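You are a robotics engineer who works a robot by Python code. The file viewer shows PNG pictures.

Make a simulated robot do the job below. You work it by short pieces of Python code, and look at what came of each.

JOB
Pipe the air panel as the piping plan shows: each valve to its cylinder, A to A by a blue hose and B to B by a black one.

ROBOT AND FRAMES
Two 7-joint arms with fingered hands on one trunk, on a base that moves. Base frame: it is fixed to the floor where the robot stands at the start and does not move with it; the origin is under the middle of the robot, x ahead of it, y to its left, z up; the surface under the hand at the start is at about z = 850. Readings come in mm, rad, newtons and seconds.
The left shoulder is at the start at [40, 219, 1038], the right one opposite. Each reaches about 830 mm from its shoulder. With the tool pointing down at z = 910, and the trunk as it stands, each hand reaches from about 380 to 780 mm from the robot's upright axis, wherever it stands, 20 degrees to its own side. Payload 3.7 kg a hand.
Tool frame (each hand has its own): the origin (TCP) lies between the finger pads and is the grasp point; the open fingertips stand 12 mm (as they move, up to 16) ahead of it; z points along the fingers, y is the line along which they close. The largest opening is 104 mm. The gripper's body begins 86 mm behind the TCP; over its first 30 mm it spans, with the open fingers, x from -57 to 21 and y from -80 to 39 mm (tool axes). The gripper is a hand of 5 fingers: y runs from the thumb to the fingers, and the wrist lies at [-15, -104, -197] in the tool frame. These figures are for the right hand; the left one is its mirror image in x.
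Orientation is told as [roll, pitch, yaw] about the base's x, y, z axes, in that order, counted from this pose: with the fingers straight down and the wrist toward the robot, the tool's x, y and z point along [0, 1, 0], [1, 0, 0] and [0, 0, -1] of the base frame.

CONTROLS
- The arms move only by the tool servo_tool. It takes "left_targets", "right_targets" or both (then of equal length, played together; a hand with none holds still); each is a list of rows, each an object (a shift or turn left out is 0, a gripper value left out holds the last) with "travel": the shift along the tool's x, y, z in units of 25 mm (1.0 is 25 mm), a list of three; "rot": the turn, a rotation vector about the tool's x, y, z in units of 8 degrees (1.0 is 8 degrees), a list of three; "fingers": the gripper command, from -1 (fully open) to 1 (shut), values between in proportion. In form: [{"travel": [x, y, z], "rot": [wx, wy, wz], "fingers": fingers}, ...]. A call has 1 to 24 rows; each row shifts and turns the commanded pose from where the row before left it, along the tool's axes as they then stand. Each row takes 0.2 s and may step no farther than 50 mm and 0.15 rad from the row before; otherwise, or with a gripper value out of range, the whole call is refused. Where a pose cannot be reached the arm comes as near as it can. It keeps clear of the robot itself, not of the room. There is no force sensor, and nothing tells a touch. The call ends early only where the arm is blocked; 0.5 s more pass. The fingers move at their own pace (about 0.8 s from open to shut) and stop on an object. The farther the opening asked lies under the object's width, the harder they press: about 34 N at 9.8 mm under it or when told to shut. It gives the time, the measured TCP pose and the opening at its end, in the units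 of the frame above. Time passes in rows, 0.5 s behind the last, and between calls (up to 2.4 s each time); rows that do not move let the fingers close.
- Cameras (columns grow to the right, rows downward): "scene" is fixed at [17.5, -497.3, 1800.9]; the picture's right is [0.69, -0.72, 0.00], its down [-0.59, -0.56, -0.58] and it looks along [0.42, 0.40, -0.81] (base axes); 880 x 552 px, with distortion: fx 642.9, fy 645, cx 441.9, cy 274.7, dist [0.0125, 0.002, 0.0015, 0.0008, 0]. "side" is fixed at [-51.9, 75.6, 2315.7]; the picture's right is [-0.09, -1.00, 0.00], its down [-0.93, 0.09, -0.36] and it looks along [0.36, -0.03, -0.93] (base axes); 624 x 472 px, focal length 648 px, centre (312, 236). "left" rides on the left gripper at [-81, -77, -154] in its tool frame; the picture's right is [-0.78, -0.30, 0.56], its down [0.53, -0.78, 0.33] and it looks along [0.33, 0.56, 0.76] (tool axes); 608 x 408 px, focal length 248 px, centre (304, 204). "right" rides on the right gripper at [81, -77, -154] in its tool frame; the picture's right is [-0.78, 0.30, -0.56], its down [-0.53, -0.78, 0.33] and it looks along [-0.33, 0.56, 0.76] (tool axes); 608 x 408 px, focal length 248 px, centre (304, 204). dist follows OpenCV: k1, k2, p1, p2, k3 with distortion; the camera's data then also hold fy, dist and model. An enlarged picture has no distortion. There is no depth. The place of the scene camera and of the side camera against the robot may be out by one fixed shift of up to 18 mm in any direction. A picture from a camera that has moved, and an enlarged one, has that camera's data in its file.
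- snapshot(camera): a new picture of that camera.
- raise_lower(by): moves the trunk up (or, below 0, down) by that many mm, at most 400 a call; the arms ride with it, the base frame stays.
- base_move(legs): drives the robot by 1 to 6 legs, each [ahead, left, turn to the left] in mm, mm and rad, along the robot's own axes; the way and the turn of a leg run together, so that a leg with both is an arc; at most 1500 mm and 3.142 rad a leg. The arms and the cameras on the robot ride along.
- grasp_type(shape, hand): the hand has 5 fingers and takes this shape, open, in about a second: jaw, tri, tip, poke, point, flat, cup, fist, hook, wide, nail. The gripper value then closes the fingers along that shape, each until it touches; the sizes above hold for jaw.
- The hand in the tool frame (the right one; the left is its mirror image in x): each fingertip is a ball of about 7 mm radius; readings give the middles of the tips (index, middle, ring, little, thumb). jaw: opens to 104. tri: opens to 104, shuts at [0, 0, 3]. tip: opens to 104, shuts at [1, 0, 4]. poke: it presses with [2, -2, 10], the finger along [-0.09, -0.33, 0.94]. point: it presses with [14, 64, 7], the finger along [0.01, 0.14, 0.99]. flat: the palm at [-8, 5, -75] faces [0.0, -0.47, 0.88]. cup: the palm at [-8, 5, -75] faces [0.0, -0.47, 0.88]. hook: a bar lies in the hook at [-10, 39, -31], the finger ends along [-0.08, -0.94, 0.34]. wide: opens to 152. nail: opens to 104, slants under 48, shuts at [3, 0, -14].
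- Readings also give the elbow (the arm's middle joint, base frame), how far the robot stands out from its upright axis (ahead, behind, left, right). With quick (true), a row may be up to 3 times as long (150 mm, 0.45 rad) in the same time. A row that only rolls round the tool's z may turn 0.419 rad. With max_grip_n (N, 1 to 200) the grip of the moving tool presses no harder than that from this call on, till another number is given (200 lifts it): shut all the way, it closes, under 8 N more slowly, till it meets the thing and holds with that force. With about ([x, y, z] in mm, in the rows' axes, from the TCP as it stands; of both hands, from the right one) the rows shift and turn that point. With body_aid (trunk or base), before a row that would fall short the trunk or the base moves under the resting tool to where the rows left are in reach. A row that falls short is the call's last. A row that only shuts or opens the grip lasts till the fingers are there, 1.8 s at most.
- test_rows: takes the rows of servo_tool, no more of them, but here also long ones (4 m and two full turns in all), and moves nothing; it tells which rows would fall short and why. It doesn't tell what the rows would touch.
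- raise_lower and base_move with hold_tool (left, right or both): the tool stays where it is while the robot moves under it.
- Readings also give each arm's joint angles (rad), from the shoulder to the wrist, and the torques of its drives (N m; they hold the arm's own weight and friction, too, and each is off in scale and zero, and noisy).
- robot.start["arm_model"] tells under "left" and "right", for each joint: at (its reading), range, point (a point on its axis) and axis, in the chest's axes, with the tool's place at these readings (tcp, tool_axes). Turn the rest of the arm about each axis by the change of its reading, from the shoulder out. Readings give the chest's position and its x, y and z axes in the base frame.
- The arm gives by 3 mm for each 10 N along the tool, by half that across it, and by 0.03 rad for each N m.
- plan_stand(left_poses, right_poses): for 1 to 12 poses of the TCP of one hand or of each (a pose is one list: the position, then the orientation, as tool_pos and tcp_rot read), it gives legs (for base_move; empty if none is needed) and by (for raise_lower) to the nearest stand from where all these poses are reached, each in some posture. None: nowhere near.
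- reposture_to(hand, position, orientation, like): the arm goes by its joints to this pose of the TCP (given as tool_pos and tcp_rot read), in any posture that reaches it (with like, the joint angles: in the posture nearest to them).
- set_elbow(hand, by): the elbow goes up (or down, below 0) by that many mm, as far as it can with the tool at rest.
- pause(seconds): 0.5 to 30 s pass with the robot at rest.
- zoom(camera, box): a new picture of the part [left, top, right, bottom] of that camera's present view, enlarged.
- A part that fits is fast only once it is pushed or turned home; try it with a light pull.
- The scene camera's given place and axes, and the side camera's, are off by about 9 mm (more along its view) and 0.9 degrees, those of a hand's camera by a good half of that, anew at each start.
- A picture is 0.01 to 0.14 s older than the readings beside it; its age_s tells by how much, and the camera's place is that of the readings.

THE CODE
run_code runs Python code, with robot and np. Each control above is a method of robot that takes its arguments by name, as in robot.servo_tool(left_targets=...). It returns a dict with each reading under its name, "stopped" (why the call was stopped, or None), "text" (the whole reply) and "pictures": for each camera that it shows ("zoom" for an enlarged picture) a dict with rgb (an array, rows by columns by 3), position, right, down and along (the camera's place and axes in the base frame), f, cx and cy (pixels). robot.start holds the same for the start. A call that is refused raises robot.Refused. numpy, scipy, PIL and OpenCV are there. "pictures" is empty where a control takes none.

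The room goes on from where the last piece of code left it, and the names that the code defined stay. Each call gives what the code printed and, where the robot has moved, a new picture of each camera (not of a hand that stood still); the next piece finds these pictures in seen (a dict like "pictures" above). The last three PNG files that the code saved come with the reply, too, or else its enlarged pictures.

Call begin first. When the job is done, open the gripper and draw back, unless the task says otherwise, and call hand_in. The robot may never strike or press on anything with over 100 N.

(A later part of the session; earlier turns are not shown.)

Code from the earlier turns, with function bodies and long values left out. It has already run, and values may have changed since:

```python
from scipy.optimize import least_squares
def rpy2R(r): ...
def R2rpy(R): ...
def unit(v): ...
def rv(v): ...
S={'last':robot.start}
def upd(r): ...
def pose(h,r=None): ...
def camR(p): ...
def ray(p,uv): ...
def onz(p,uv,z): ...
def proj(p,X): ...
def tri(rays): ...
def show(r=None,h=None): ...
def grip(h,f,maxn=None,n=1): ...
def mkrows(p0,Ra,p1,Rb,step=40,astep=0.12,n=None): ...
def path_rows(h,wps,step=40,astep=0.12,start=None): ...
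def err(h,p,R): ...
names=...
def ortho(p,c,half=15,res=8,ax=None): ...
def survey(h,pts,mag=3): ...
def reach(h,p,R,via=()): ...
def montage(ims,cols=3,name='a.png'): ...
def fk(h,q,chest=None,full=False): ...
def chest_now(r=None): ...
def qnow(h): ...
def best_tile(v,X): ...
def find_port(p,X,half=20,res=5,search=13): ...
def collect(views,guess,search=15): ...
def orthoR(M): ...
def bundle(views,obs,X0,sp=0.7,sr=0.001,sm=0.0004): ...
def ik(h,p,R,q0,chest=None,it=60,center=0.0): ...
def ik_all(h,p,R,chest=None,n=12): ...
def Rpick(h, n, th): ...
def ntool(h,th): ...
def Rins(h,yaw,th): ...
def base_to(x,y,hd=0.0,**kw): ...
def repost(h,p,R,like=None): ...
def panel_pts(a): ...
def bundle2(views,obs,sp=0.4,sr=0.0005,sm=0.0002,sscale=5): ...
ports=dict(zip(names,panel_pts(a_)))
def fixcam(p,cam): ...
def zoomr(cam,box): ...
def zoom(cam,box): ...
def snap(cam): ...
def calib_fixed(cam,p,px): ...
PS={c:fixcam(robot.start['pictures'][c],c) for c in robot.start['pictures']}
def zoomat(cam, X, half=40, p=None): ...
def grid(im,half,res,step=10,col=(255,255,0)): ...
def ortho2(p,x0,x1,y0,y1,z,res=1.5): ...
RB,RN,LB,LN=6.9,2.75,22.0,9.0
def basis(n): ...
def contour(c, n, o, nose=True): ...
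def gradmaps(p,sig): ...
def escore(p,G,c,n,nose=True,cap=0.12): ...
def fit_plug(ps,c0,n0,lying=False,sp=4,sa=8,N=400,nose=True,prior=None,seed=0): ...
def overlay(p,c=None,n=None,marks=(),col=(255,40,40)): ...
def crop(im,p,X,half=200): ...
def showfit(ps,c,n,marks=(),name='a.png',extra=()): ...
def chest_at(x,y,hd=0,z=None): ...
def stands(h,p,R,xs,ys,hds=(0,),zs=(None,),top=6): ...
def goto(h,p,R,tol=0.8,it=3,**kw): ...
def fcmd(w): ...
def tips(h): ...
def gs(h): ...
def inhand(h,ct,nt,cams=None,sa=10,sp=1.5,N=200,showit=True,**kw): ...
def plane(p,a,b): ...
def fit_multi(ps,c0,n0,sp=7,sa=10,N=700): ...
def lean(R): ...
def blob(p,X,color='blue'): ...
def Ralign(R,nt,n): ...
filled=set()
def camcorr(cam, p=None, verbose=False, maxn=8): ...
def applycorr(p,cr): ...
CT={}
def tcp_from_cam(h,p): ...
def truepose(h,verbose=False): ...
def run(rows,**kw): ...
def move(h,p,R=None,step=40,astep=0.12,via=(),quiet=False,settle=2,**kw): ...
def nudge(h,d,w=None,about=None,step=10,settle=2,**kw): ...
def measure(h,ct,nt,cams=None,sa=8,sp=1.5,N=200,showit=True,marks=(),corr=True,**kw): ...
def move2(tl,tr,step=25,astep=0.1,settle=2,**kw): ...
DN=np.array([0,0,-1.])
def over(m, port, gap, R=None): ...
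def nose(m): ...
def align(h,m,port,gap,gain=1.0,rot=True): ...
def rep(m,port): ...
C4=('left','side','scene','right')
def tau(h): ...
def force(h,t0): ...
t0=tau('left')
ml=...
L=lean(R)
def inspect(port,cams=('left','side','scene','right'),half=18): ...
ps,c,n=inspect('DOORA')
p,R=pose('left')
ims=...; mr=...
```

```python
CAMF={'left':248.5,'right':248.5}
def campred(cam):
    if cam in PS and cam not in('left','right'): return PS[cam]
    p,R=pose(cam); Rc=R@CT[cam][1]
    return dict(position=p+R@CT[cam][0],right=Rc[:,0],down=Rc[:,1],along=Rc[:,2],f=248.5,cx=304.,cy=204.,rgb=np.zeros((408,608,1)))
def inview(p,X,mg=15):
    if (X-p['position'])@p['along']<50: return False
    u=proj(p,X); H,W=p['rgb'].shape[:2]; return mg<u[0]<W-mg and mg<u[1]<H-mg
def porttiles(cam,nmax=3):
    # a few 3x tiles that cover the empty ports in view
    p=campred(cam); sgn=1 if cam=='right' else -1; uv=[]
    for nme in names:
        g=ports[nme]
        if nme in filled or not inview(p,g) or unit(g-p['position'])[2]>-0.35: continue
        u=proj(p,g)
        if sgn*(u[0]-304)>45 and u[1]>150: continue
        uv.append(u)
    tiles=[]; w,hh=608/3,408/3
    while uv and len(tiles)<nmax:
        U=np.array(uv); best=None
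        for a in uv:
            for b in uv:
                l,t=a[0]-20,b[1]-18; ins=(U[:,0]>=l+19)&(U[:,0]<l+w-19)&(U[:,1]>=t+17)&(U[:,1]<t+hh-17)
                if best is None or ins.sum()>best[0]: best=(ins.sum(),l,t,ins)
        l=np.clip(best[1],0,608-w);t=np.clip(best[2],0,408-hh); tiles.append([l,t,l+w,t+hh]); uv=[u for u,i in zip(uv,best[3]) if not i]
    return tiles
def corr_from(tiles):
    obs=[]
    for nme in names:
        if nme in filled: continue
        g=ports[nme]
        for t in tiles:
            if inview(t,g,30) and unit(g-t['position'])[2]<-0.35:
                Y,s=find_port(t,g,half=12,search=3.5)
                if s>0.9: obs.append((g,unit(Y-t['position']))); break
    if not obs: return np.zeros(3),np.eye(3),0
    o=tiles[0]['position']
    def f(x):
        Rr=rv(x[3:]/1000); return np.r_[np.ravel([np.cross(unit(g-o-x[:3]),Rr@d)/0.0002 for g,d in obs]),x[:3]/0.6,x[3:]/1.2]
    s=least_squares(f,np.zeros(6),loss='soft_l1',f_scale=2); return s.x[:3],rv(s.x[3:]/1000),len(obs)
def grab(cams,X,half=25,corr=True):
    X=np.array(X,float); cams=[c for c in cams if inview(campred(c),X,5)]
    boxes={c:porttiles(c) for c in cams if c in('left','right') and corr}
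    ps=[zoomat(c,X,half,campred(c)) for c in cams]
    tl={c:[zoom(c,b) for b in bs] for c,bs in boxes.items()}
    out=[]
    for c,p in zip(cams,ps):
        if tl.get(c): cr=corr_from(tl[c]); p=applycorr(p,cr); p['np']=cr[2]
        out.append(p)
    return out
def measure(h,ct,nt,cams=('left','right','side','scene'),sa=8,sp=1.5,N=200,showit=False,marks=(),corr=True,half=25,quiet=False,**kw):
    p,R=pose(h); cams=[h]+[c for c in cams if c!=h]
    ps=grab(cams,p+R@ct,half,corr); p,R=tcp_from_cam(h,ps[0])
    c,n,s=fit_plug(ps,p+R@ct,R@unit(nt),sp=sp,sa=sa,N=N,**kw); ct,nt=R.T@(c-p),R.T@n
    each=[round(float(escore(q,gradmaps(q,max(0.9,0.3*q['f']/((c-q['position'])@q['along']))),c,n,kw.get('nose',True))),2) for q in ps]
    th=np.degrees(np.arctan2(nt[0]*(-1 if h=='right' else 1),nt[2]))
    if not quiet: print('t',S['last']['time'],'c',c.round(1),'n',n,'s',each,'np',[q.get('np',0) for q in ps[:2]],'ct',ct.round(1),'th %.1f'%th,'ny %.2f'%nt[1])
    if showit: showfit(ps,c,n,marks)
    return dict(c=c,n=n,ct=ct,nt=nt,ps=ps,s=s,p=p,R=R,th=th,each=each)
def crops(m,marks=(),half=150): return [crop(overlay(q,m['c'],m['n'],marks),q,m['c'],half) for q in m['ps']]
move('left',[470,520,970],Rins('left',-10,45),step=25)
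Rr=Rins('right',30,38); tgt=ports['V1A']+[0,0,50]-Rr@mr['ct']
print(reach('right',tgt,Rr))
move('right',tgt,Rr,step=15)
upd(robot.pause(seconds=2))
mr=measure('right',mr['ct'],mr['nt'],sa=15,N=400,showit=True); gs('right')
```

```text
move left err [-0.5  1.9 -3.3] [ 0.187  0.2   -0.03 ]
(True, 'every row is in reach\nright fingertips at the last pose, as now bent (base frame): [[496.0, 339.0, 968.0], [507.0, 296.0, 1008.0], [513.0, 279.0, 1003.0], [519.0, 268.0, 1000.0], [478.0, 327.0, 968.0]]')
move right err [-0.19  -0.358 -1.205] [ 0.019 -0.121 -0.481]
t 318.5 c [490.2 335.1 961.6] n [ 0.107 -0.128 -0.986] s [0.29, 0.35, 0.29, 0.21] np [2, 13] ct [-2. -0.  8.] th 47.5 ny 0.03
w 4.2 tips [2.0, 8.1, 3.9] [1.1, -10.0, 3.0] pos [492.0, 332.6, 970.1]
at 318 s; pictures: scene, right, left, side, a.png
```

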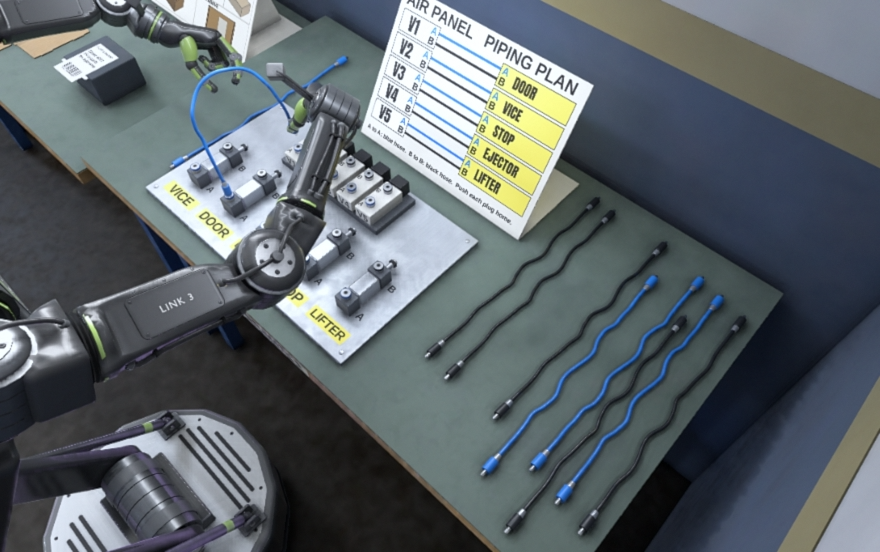

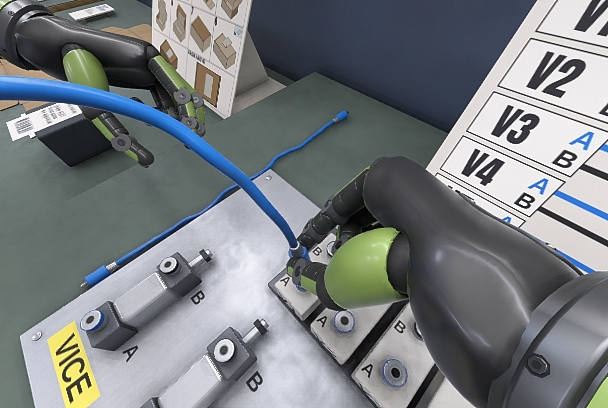

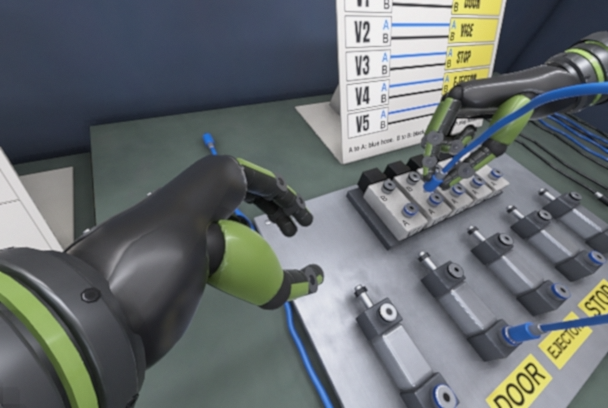

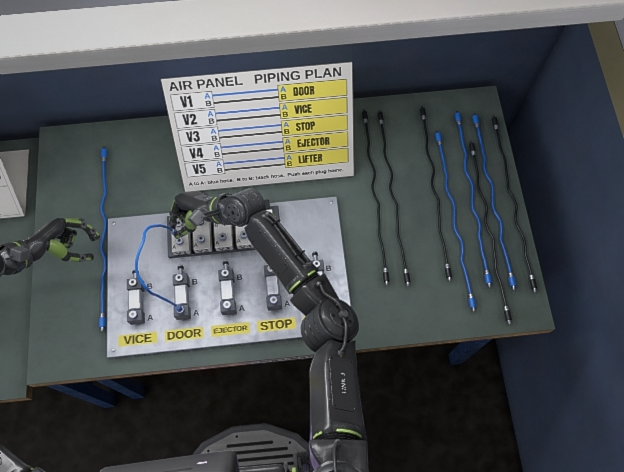

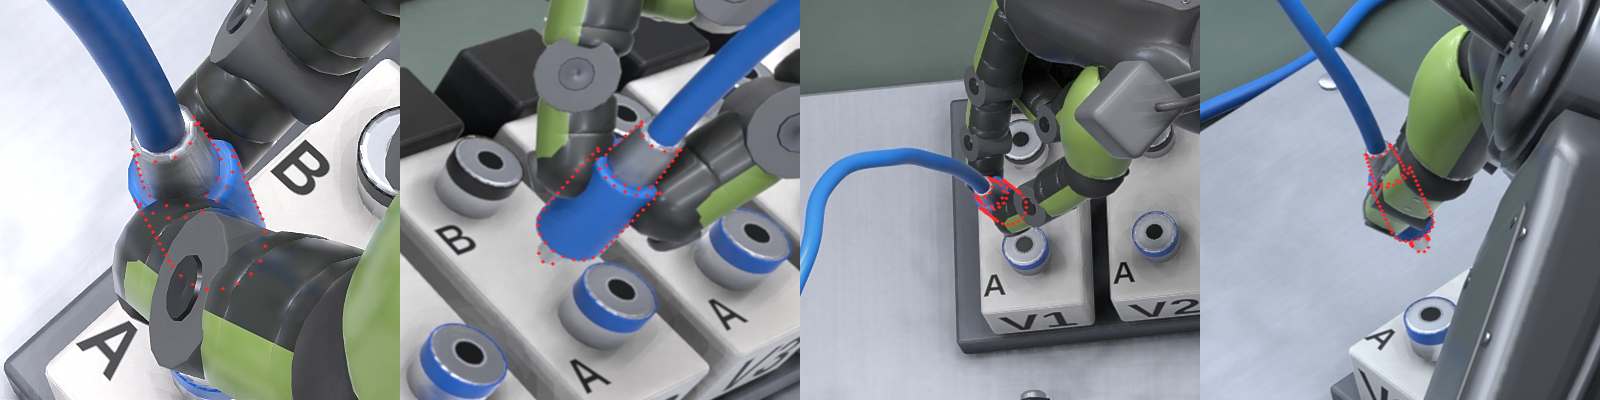

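```python
for gap in(8,2.5):
    align('right',mr,'V1A',gap)
    mr=measure('right',mr['ct'],mr['nt'],sp=1,sa=5,N=120,half=20); rep(mr,'V1A'); gs('right')
montage(crops(mr,[ports['V1A']]),4); print(tips('right'))
```

```text
t 319.7 c [490.2 334.5 939.2] n [-0.005  0.001 -1.   ] s [0.25, 0.35, 0.3, 0.18] np [1, 10] ct [-2.2  0.   8.9] th 47.0 ny 0.03
   nose-port [-1.352 -0.907  6.994] tilt 0.3
w 4.2 tips [2.0, 8.1, 3.9] [1.1, -10.0, 3.0] pos [492.4, 329.9, 946.2]
t 321.0 c [490.6 336.5 936.1] n [ 0.003  0.015 -1.   ] s [0.26, 0.37, 0.29, 0.16] np [2, 10] ct [-1.9 -0.1  8. ] th 46.7 ny 0.04
   nose-port [-0.732  1.271  3.877] tilt 0.9
w 4.2 tips [2.0, 8.1, 3.9] [1.1, -10.0, 3.0] pos [492.7, 331.8, 943.8]
[[497.517 339.526 942.417]
 [513.571 291.542 975.011]
 [519.755 275.456 966.819]
 [524.838 264.162 961.61 ]
 [482.558 329.267 942.836]]
at 321 s; pictures: scene, right, side, a.png
```

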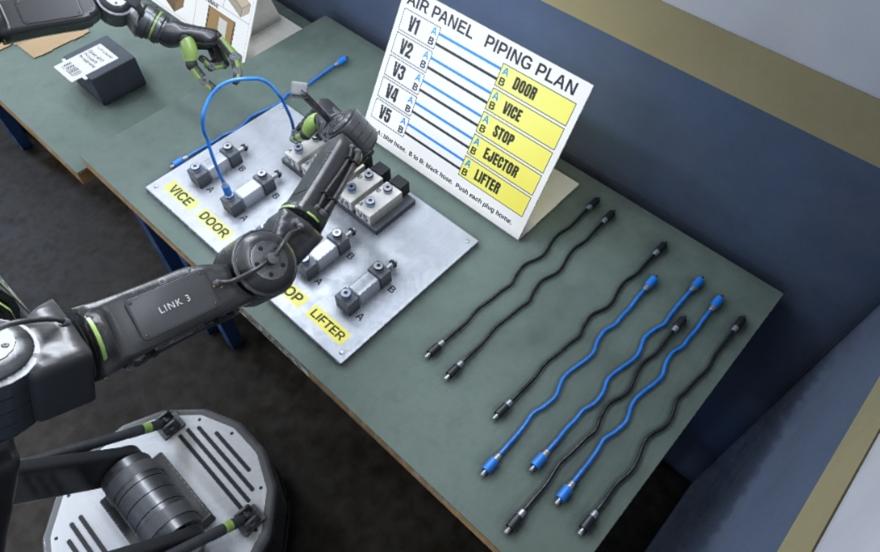

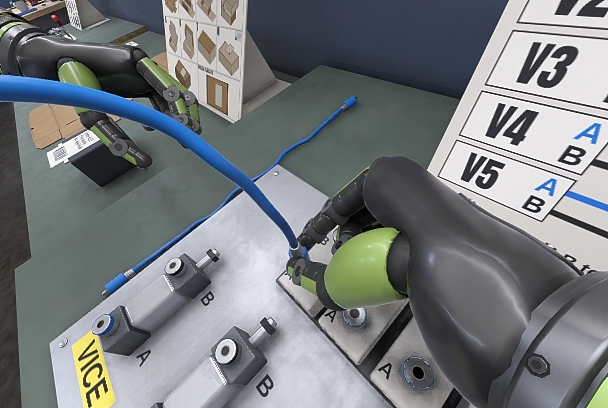

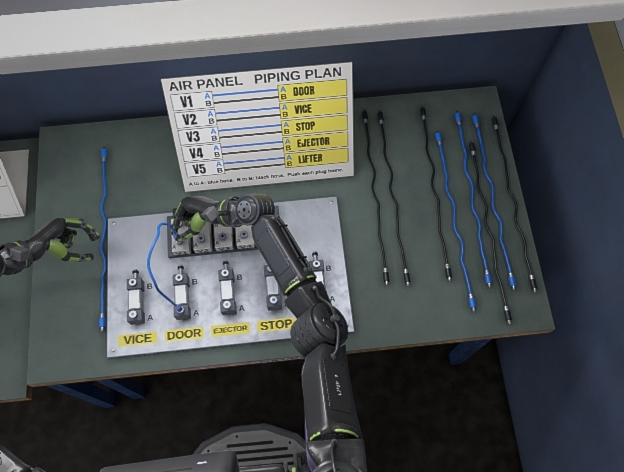

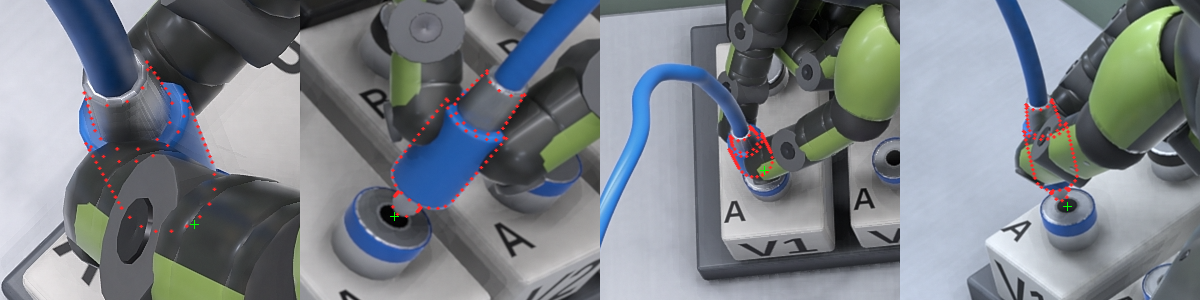

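```python
nudge('right',np.array([0.8,-0.9,-2.5]))
t0=tau('right')
nudge('right',np.array([0,0,-4.5]),step=2.5)
mr=measure('right',mr['ct'],mr['nt'],sp=1,sa=5,N=120,half=20,nose=False); rep(mr,'V1A'); print(force('right',t0))
ims=crops(mr)
if nose(mr)[2]-ports['V1A'][2]<-1.5:
    grip('right',1,maxn=25); gs('right')
    for d in(-8,-6):
        nudge('right',np.array([0,0,d]),step=3)
        mr=measure('right',mr['ct'],mr['nt'],sp=1.5,sa=5,N=150,half=20,nose=False); rep(mr,'V1A'); print(force('right',t0)); gs('right')
        ims+=crops(mr)
montage(ims,4)
```

```text
t 322.6 c [491.1 335.4 931.3] n [ 0.005 -0.006 -1.   ] s [0.25, 0.32, 0.28, 0.16] np [1, 9] ct [-1.3 -0.2  7.4] th 47.8 ny 0.03
   nose-port [-0.198 -0.179 -0.95 ] tilt 0.4
[-0.535  0.025 -2.031]
at 323 s; pictures: scene, right, side, a.png
```

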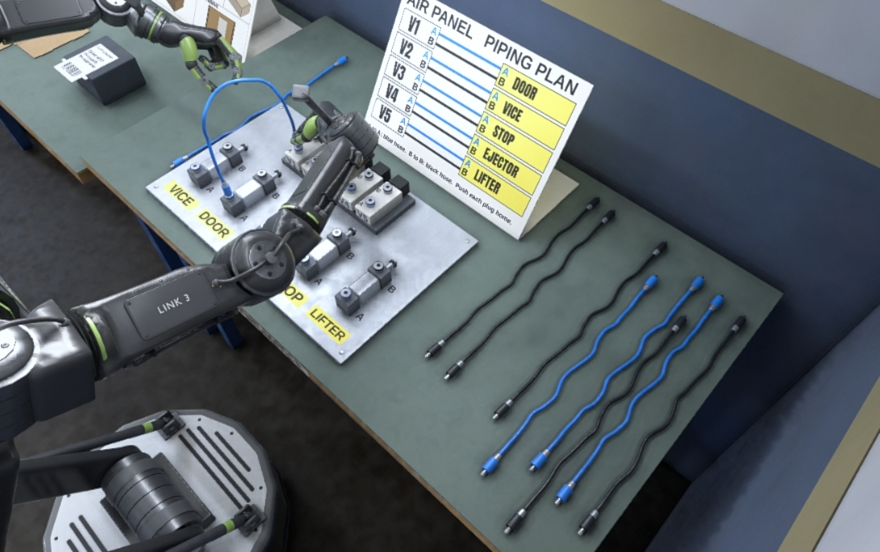

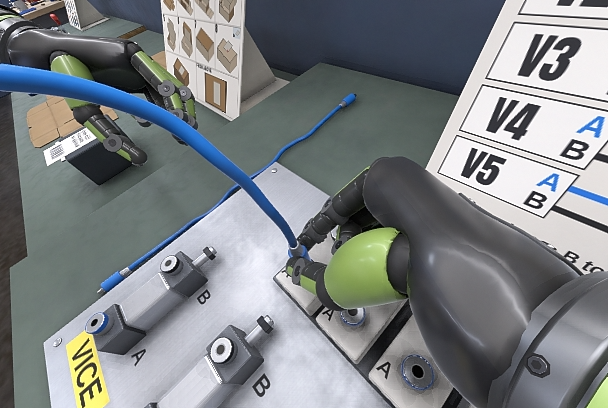

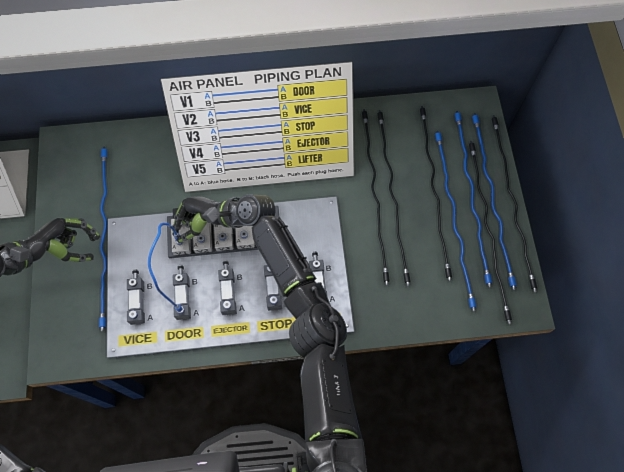

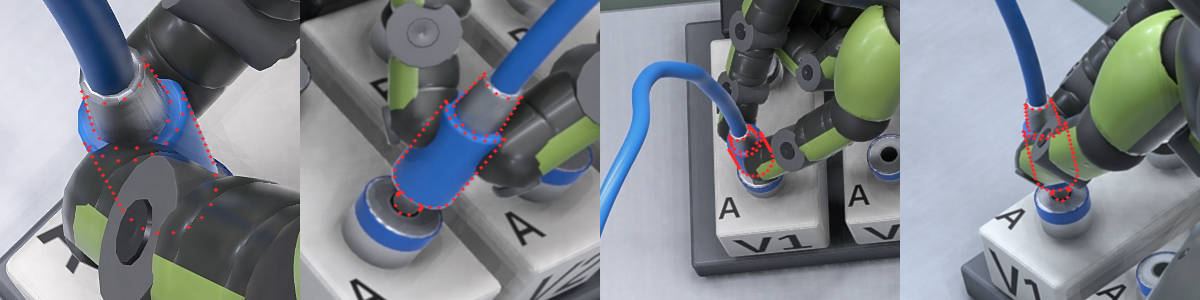

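```python
ims=[]
for k,d in enumerate((-4,-8,-6)):
    nudge('right',np.array([0,0,d]),step=3)
    mr=measure('right',mr['ct'],mr['nt'],sp=1.5,sa=5,N=150,half=20,nose=False); rep(mr,'V1A'); print(force('right',t0)); gs('right')
    ims+=crops(mr)
    if k==0:
        if nose(mr)[2]-ports['V1A'][2]>-1.8: break
        grip('right',1,maxn=25); gs('right')
montage(ims,4)
```

```text
t 323.8 c [491.1 336.1 929.9] n [-0.011 -0.015 -1.   ] s [0.25, 0.32, 0.28, 0.15] np [1, 9] ct [ 0.4 -0.6  6.5] th 47.9 ny 0.01
   nose-port [-0.508  0.36  -2.344] tilt 1.1
[-0.793  0.039 -4.492]
w 4.1 tips [1.6, 6.4, 4.3] [2.5, -9.1, 2.5] pos [493.4, 331.1, 934.9]
w 2.7 tips [1.3, 7.1, 4.1] [2.0, -6.4, 1.1] pos [493.5, 331.3, 934.7]
t 325.9 c [492.3 336.6 927.6] n [-0.083 -0.029 -0.996] s [0.26, 0.32, 0.31, 0.15] np [3, 11] ct [0.8 0.3 6.1] th 46.8 ny -0.07
   nose-port [-0.786  0.579 -4.584] tilt 5.0
[ -0.983   0.697 -12.047]
w 2.5 tips [1.3, 7.1, 4.1] [3.1, -6.3, 2.1] pos [495.2, 332.2, 931.0]
t 326.9 c [492.9 336.9 927.2] n [-0.105 -0.045 -0.993] s [0.24, 0.29, 0.32, 0.17] np [1, 11] ct [1.7 0.1 5.5] th 47.1 ny -0.10
   nose-port [-0.635  0.547 -4.869] tilt 6.6
[ -0.652   1.083 -18.117]
w 2.5 tips [1.7, 7.1, 4.2] [3.7, -7.4, 2.3] pos [495.4, 331.7, 930.3]
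at 327 s; pictures: scene, right, side, a.png
```

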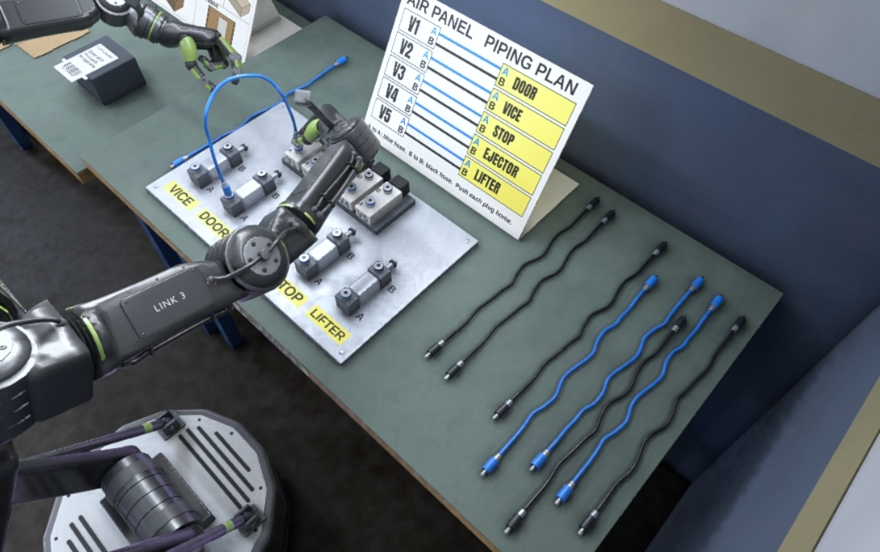

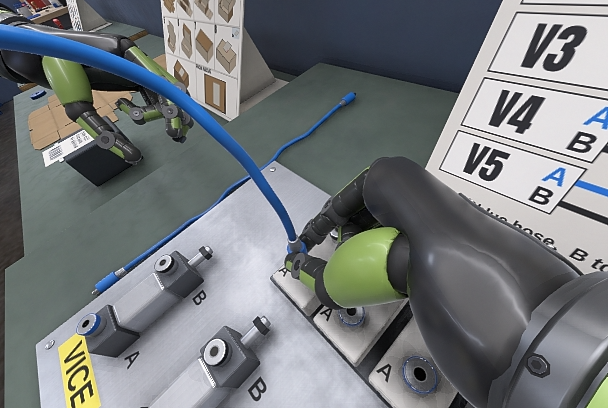

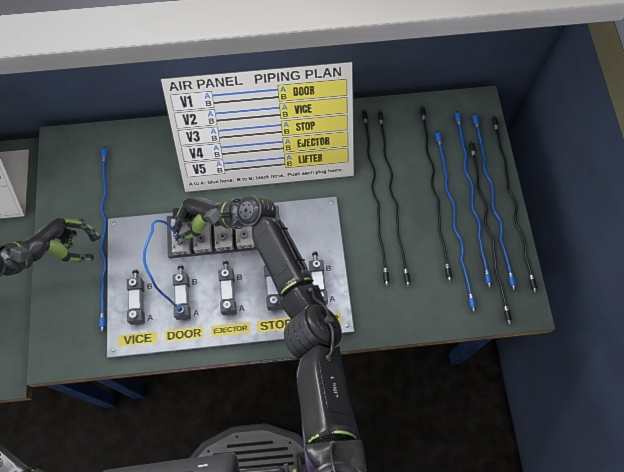

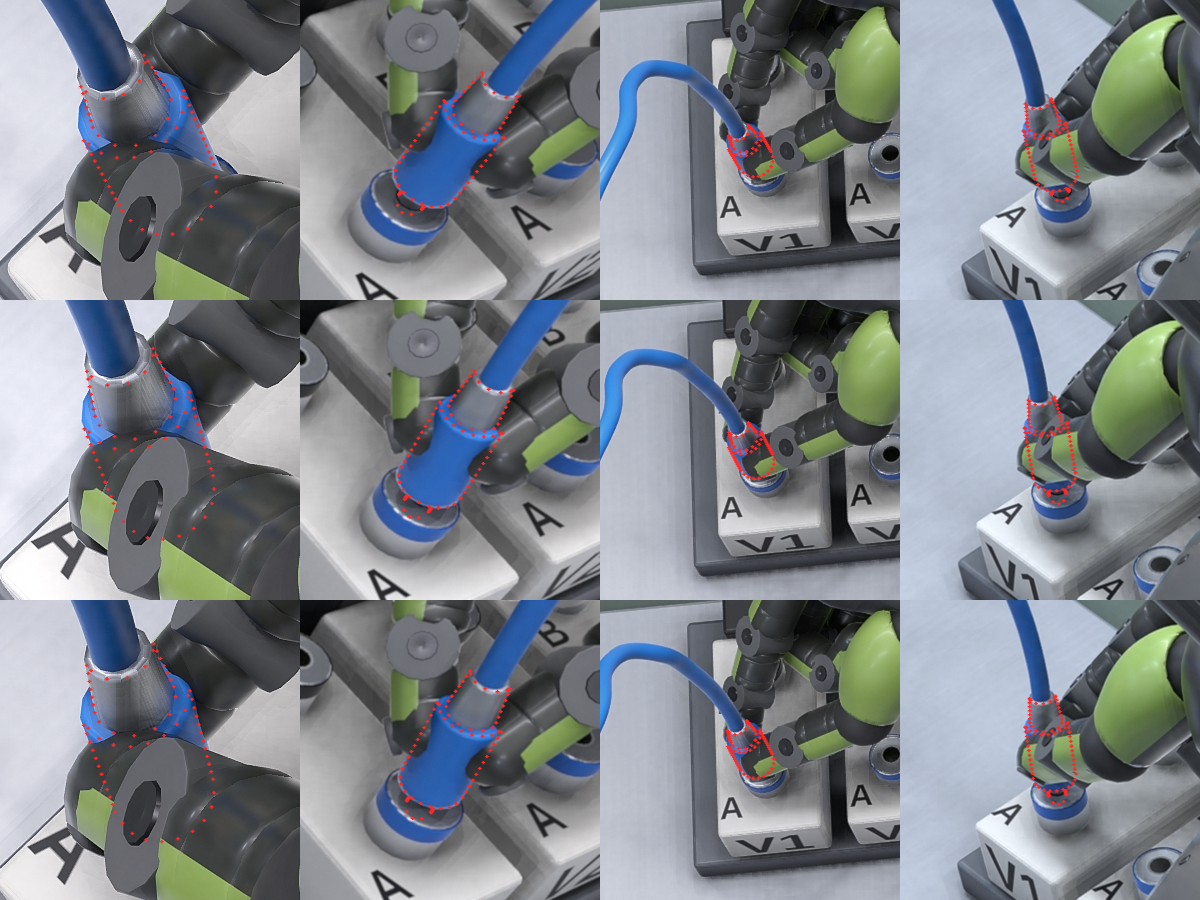

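```python
nudge('right',np.array([-3,-1.3,0]),step=3)
mr=measure('right',mr['ct'],mr['nt'],sp=1.5,sa=5,N=150,half=20,nose=False); rep(mr,'V1A'); print(force('right',t0)); gs('right')
k=[535,300,925]
montage([zoomat('left',k,50)['rgb'],zoomat('side',k,50)['rgb'],zoomat('scene',k,50)['rgb'][:472,130:750]],3)
```

```text
t 327.8 c [492.3 337.3 927.3] n [-0.076 -0.089 -0.993] s [0.23, 0.29, 0.3, 0.17] np [1, 11] ct [2.  1.2 5.1] th 50.1 ny -0.10
   nose-port [-0.59  -0.006 -4.736] tilt 6.7
[ -4.443  -0.143 -17.501]
w 2.9 tips [1.7, 7.5, 5.3] [4.7, -7.1, 2.2] pos [494.8, 332.5, 930.0]
at 328 s; pictures: scene, side, a.png
```

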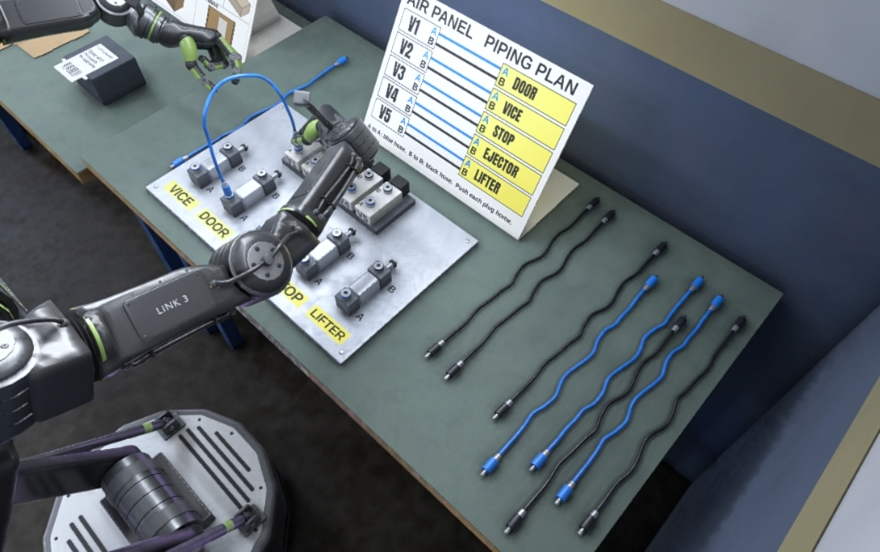

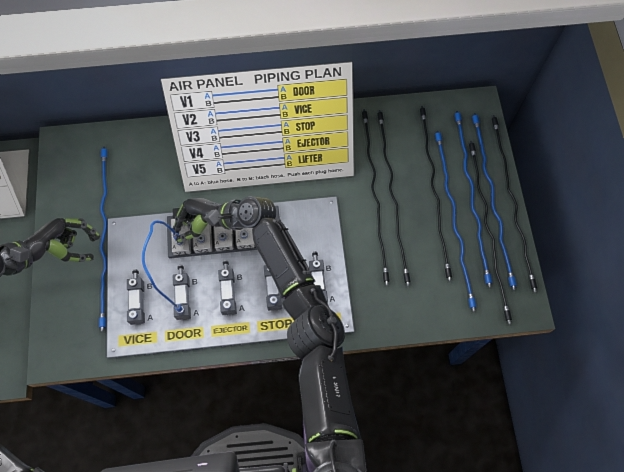

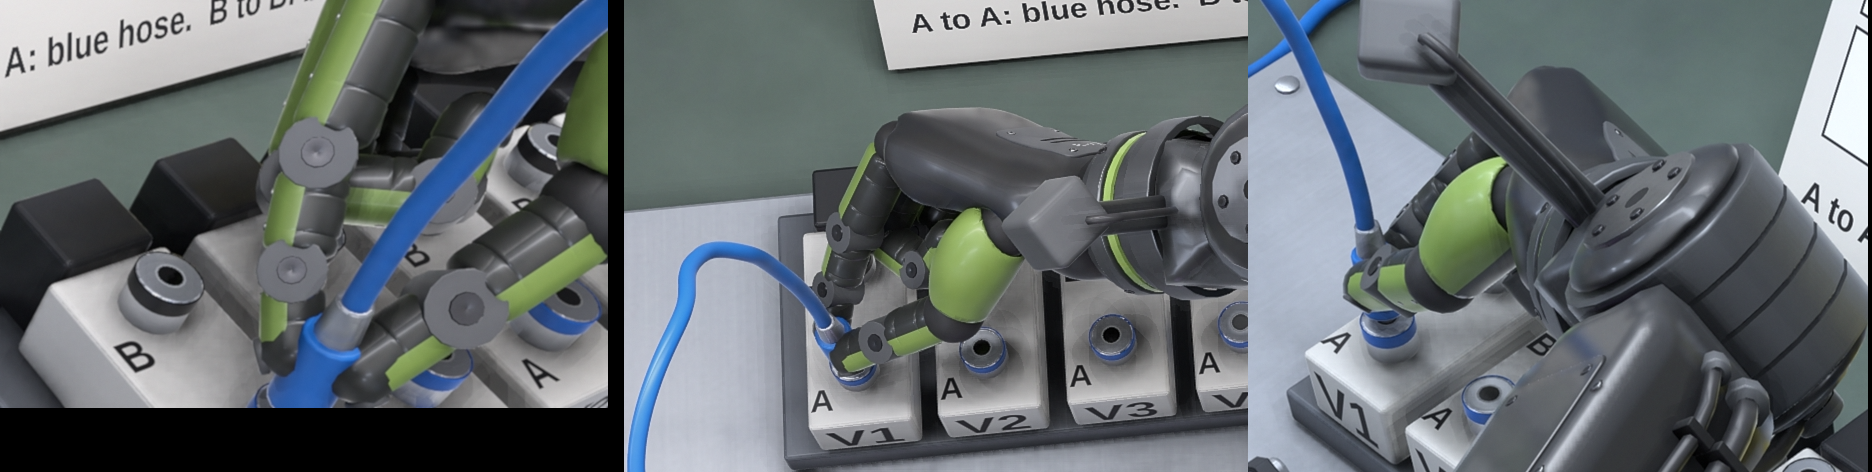

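```python
def wrench(h,t0,at=None):
    P_,Q,pts,axs=fk(h,qnow(h),None,True); P_=P_ if at is None else P_+(np.array(at)-pose(h)[0])
    J=np.c_[np.cross(axs,P_-pts)/1000,axs]
    w=np.array([1/0.5,1/0.5,1/0.3,1/0.3,1/0.08,1/0.08,1/0.05])
    return np.linalg.lstsq(J*w[:,None],(tau(h)-t0)*w,rcond=None)[0]
print(tau('right'),t0,wrench('right',t0,mr['c']),mr['c'])
```

```text
[ 6.11 -0.13 -2.47  0.3  -2.21 -1.35 -0.42] [16.71 -1.43  3.87  3.98  0.65  0.44 -0.01] [-12.311  -1.349 -14.746  -0.523  -0.776  -1.673] [492.343 337.253 927.338]
at 328 s; pictures: none, as the robot has not moved
```

```python
nudge('right',np.array([1.5,0.3,13]),step=4)
print(force('right',t0)); grip('right',1,maxn=5); gs('right')
mr=measure('right',mr['ct'],mr['nt'],sp=1.5,sa=5,N=150,half=20,nose=False); rep(mr,'V1A')
p,R=pose('right'); piv=tips('right')[[0,4]].mean(0)
for k in range(3):
    p,R=pose('right'); nudge('right',np.zeros(3),-R[:,1]*np.radians(5),about=tips('right')[[0,4]].mean(0),settle=6)
mr=measure('right',mr['ct'],ntool('right',36),sp=1.5,sa=8,N=250,half=20,nose=False); rep(mr,'V1A'); print(force('right',t0)); gs('right'); show(h='right')
montage(crops(mr),4)
```

```text
[-2.932 -3.08  -1.751]
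w 1.9 tips [1.8, 8.2, 3.8] [0.6, -7.8, 2.5] pos [492.8, 329.2, 933.1]
t 329.9 c [490.9 334.1 926.7] n [ 0.02   0.034 -0.999] s [0.25, 0.34, 0.23, 0.17] np [1, 10] ct [0.1 0.4 6.6] th 46.4 ny 0.06
   nose-port [-0.14  -0.712 -5.524] tilt 2.2
t 334.7 c [490.  335.  927.3] n [ 0.027  0.055 -0.998] s [0.22, 0.36, 0.22, 0.15] np [1, 9] ct [2.  0.4 6.1] th 30.8 ny 0.07
   nose-port [-0.91   0.664 -4.865] tilt 3.5
[ 0.413 -2.804 -0.857]
w 3.1 tips [0.5, 9.3, 4.7] [2.6, -9.2, 1.5] pos [491.5, 330.0, 932.2]
right pos [491.5, 330.0, 932.2] rot [0.569, 0.024, 0.531] w 3.1 q [1.223, 0.098, -1.108, 0.799, 1.525, -0.942, 0.119] elb [214.4, 22.1, 1093.9]
t 334.7 base [-129.3, 250.3, -0.003] trunk [-429.0, 42.0] chest [-124.1, 257.0, 1192.3]
at 335 s; pictures: scene, right, side, a.png
```

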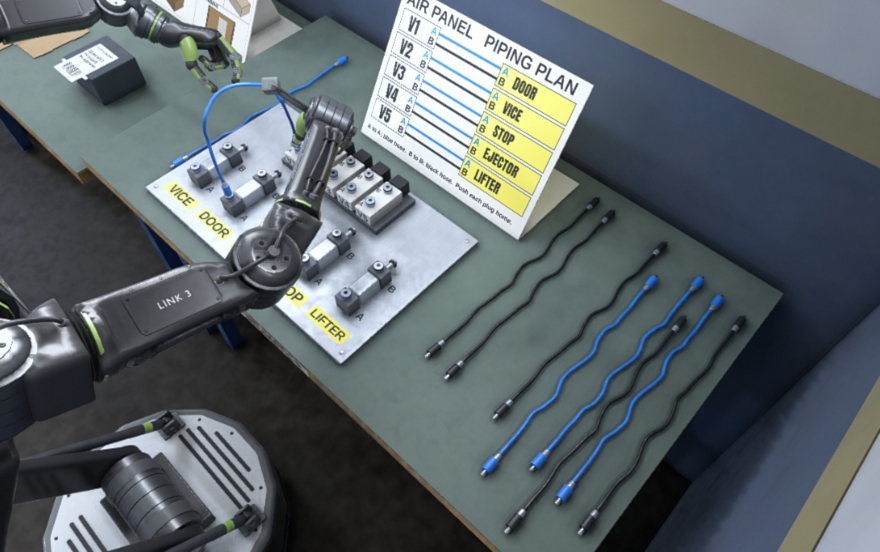

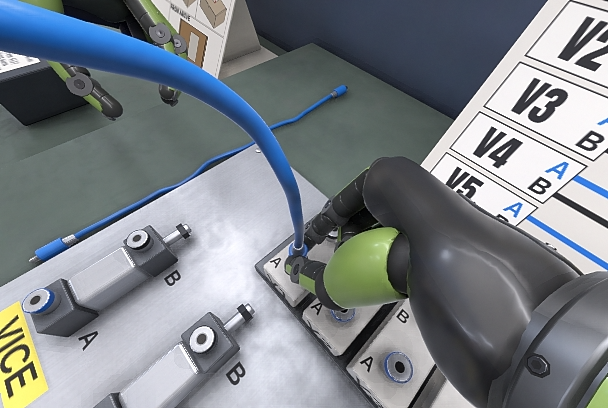

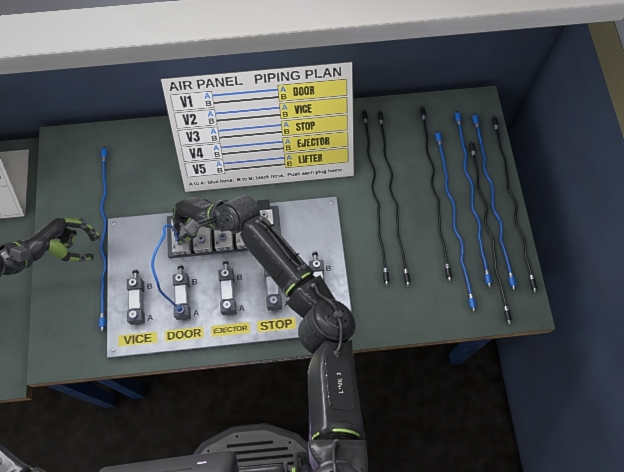

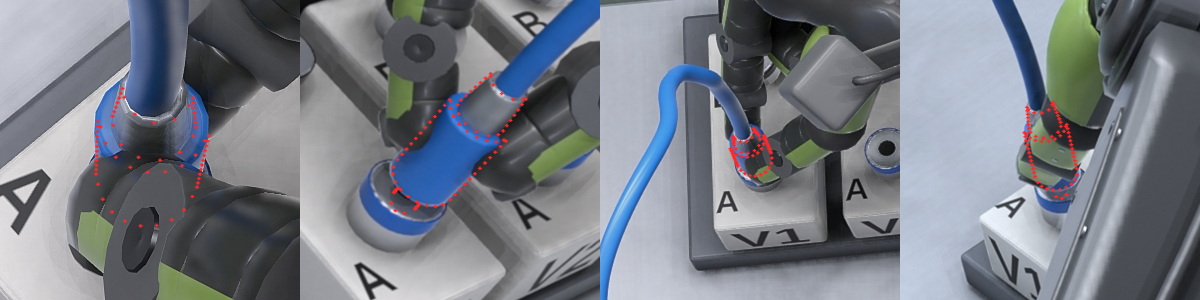

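```python
nudge('right',np.array([0.3,1.0,0]))
grip('right',1,maxn=20); t0=tau('right'); ims=[]
for d in([-0.7,0,-7],[-0.7,0,-6],[0,0,-4]):
    nudge('right',np.array(d),step=3)
    mr=measure('right',mr['ct'],mr['nt'],sp=1.5,sa=5,N=150,half=20,nose=False); rep(mr,'V1A'); print(force('right',t0)); gs('right')
    ims+=crops(mr)
montage(ims,4)
```

```text
t 337.7 c [491.  336.2 927.4] n [ 0.015 -0.034 -0.999] s [0.26, 0.32, 0.27, 0.17] np [1, 9] ct [2.6 0.6 5.6] th 34.4 ny 0.02
   nose-port [-0.128  0.058 -4.788] tilt 2.1
[ 0.125  0.275 -7.303]
w 2.5 tips [1.9, 7.2, 4.1] [3.9, -7.6, 1.3] pos [493.6, 332.5, 931.3]
t 338.8 c [491.2 336.5 923.5] n [-0.013 -0.04  -0.999] s [0.26, 0.32, 0.23, 0.16] np [1, 9] ct [3.4 0.7 5.2] th 34.1 ny -0.02
   nose-port [-0.5    0.229 -8.7  ] tilt 2.4
[-2.709  0.398 -9.26 ]
w 2.5 tips [1.9, 7.2, 4.1] [5.2, -8.3, 1.4] pos [493.3, 330.7, 926.2]
t 339.9 c [491.3 336.2 923.5] n [-0.02  -0.034 -0.999] s [0.25, 0.31, 0.24, 0.16] np [1, 10] ct [3.7 0.5 4.6] th 33.7 ny -0.02
   nose-port [-0.515  0.051 -8.722] tilt 2.2
[ -2.41    1.191 -14.575]
w 2.6 tips [2.0, 7.6, 4.2] [5.2, -7.1, 1.4] pos [493.0, 330.2, 925.8]
at 340 s; pictures: scene, right, side, a.png
```

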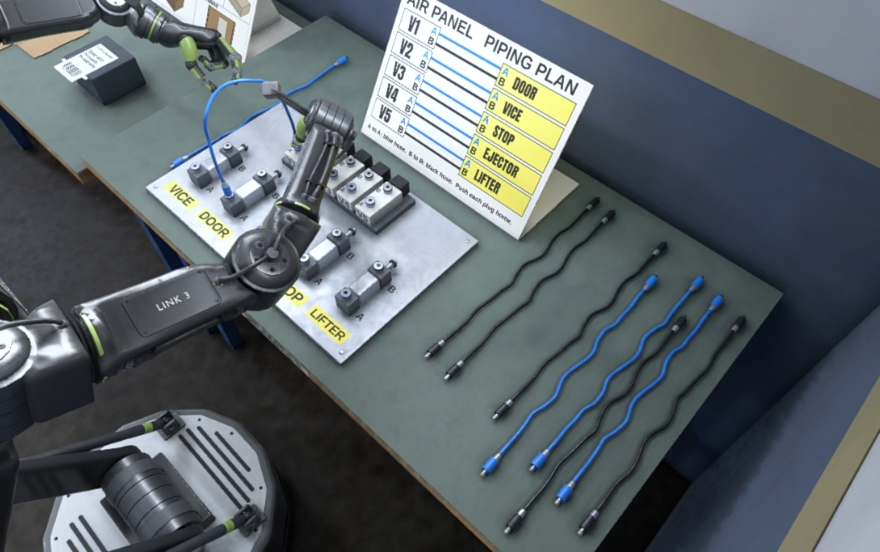

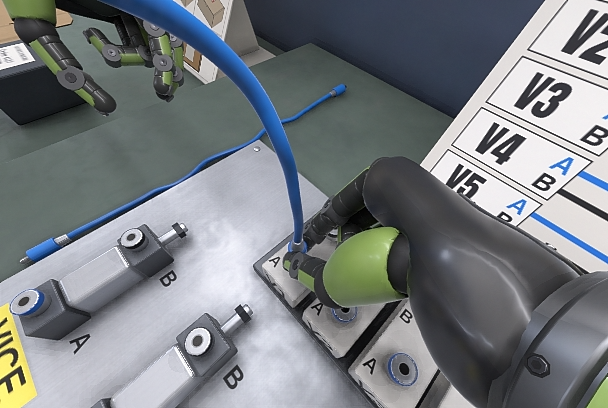

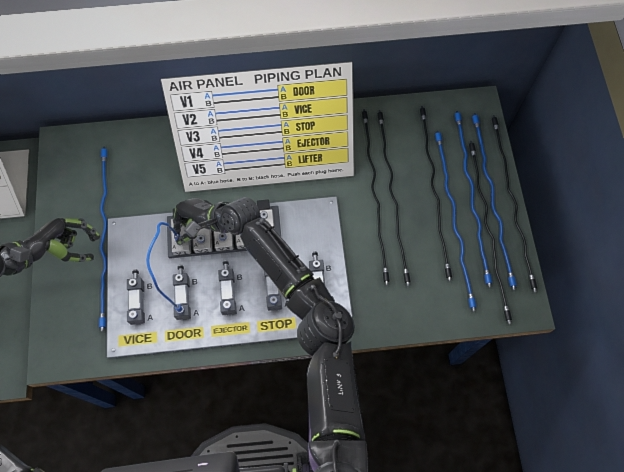

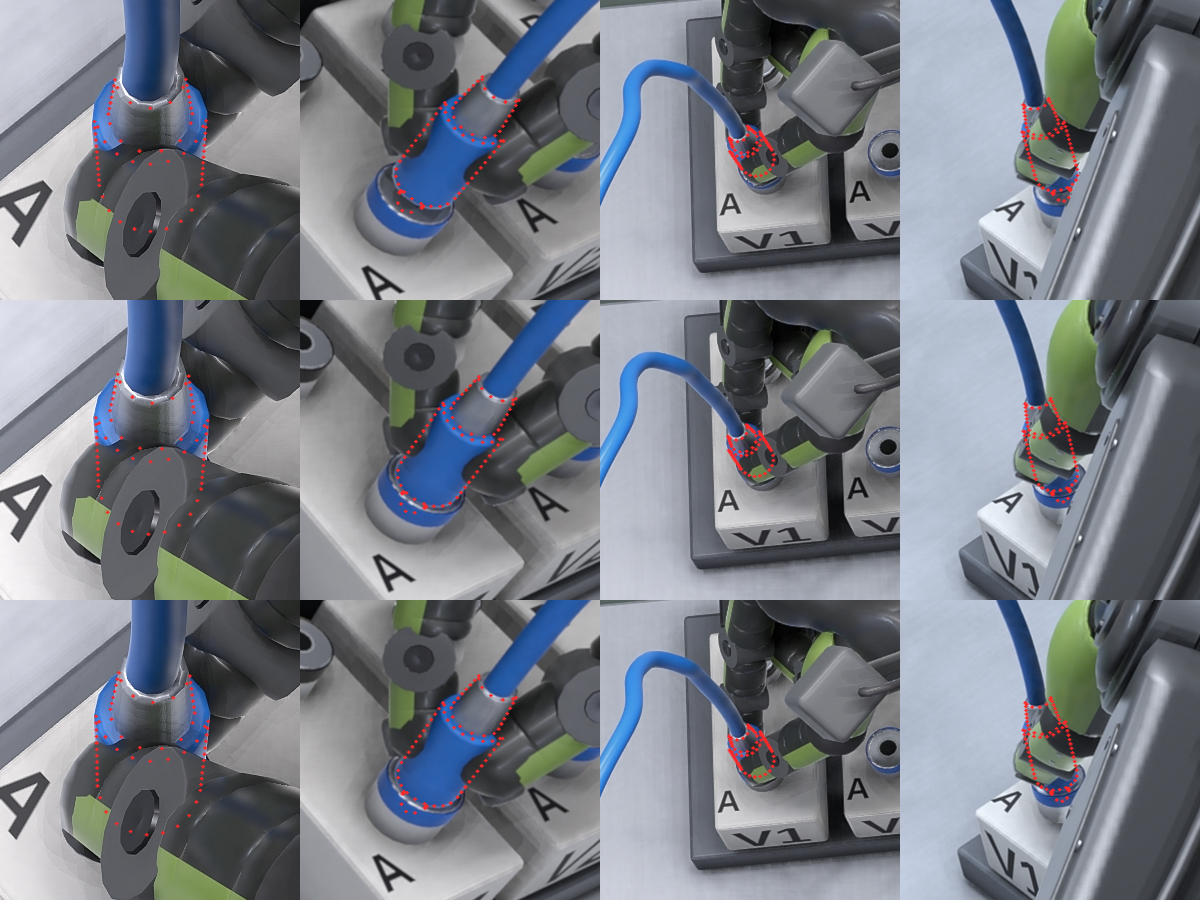

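```python
def release(h,port,t0,unload=10,wopen=27,back=50,up=45):
    nudge(h,np.array([0,0,unload+7.]),step=5); f=force(h,t0); z=pose(h)[0][2]
    print('pull',f.round(1),'hand z-port %.1f'%(z-ports[port][2]))
    nudge(h,np.array([0,0,-6.]),step=5,settle=0)
    grip(h,fcmd(wopen)); filled.add(port)
    p,R=pose(h); L=lean(R)
    move(h,p+L*back+[0,0,up],R,step=15,via=[(p+L*18+[0,0,8],R)],quiet=True)
def inspect(port,cams=('left','right','side','scene'),half=18):
    c0=ports[port]+[0,0,LB/2]; ps=grab(cams,c0,half)
    c,n,s=fit_plug(ps,c0,DN,sp=1,sa=3,N=100,nose=False); print(port,'seat',(c-c0).round(1),n,'%.2f'%s)
    return [crop(p['rgb'],p,c,150) for p in ps]
release('right','V1A',t0)
montage(inspect('V1A')+inspect('DOORA'),4)
```

```text
pull [-1.9 -1.8  6. ] hand z-port 16.9
V1A seat [-0.6 -0.3  0. ] [ 0.024 -0.002 -1.   ] 0.39
DOORA seat [-0.1  0.8  0.6] [-0.006 -0.055 -0.998] 0.39
at 345 s; pictures: scene, right, side, a.png
```

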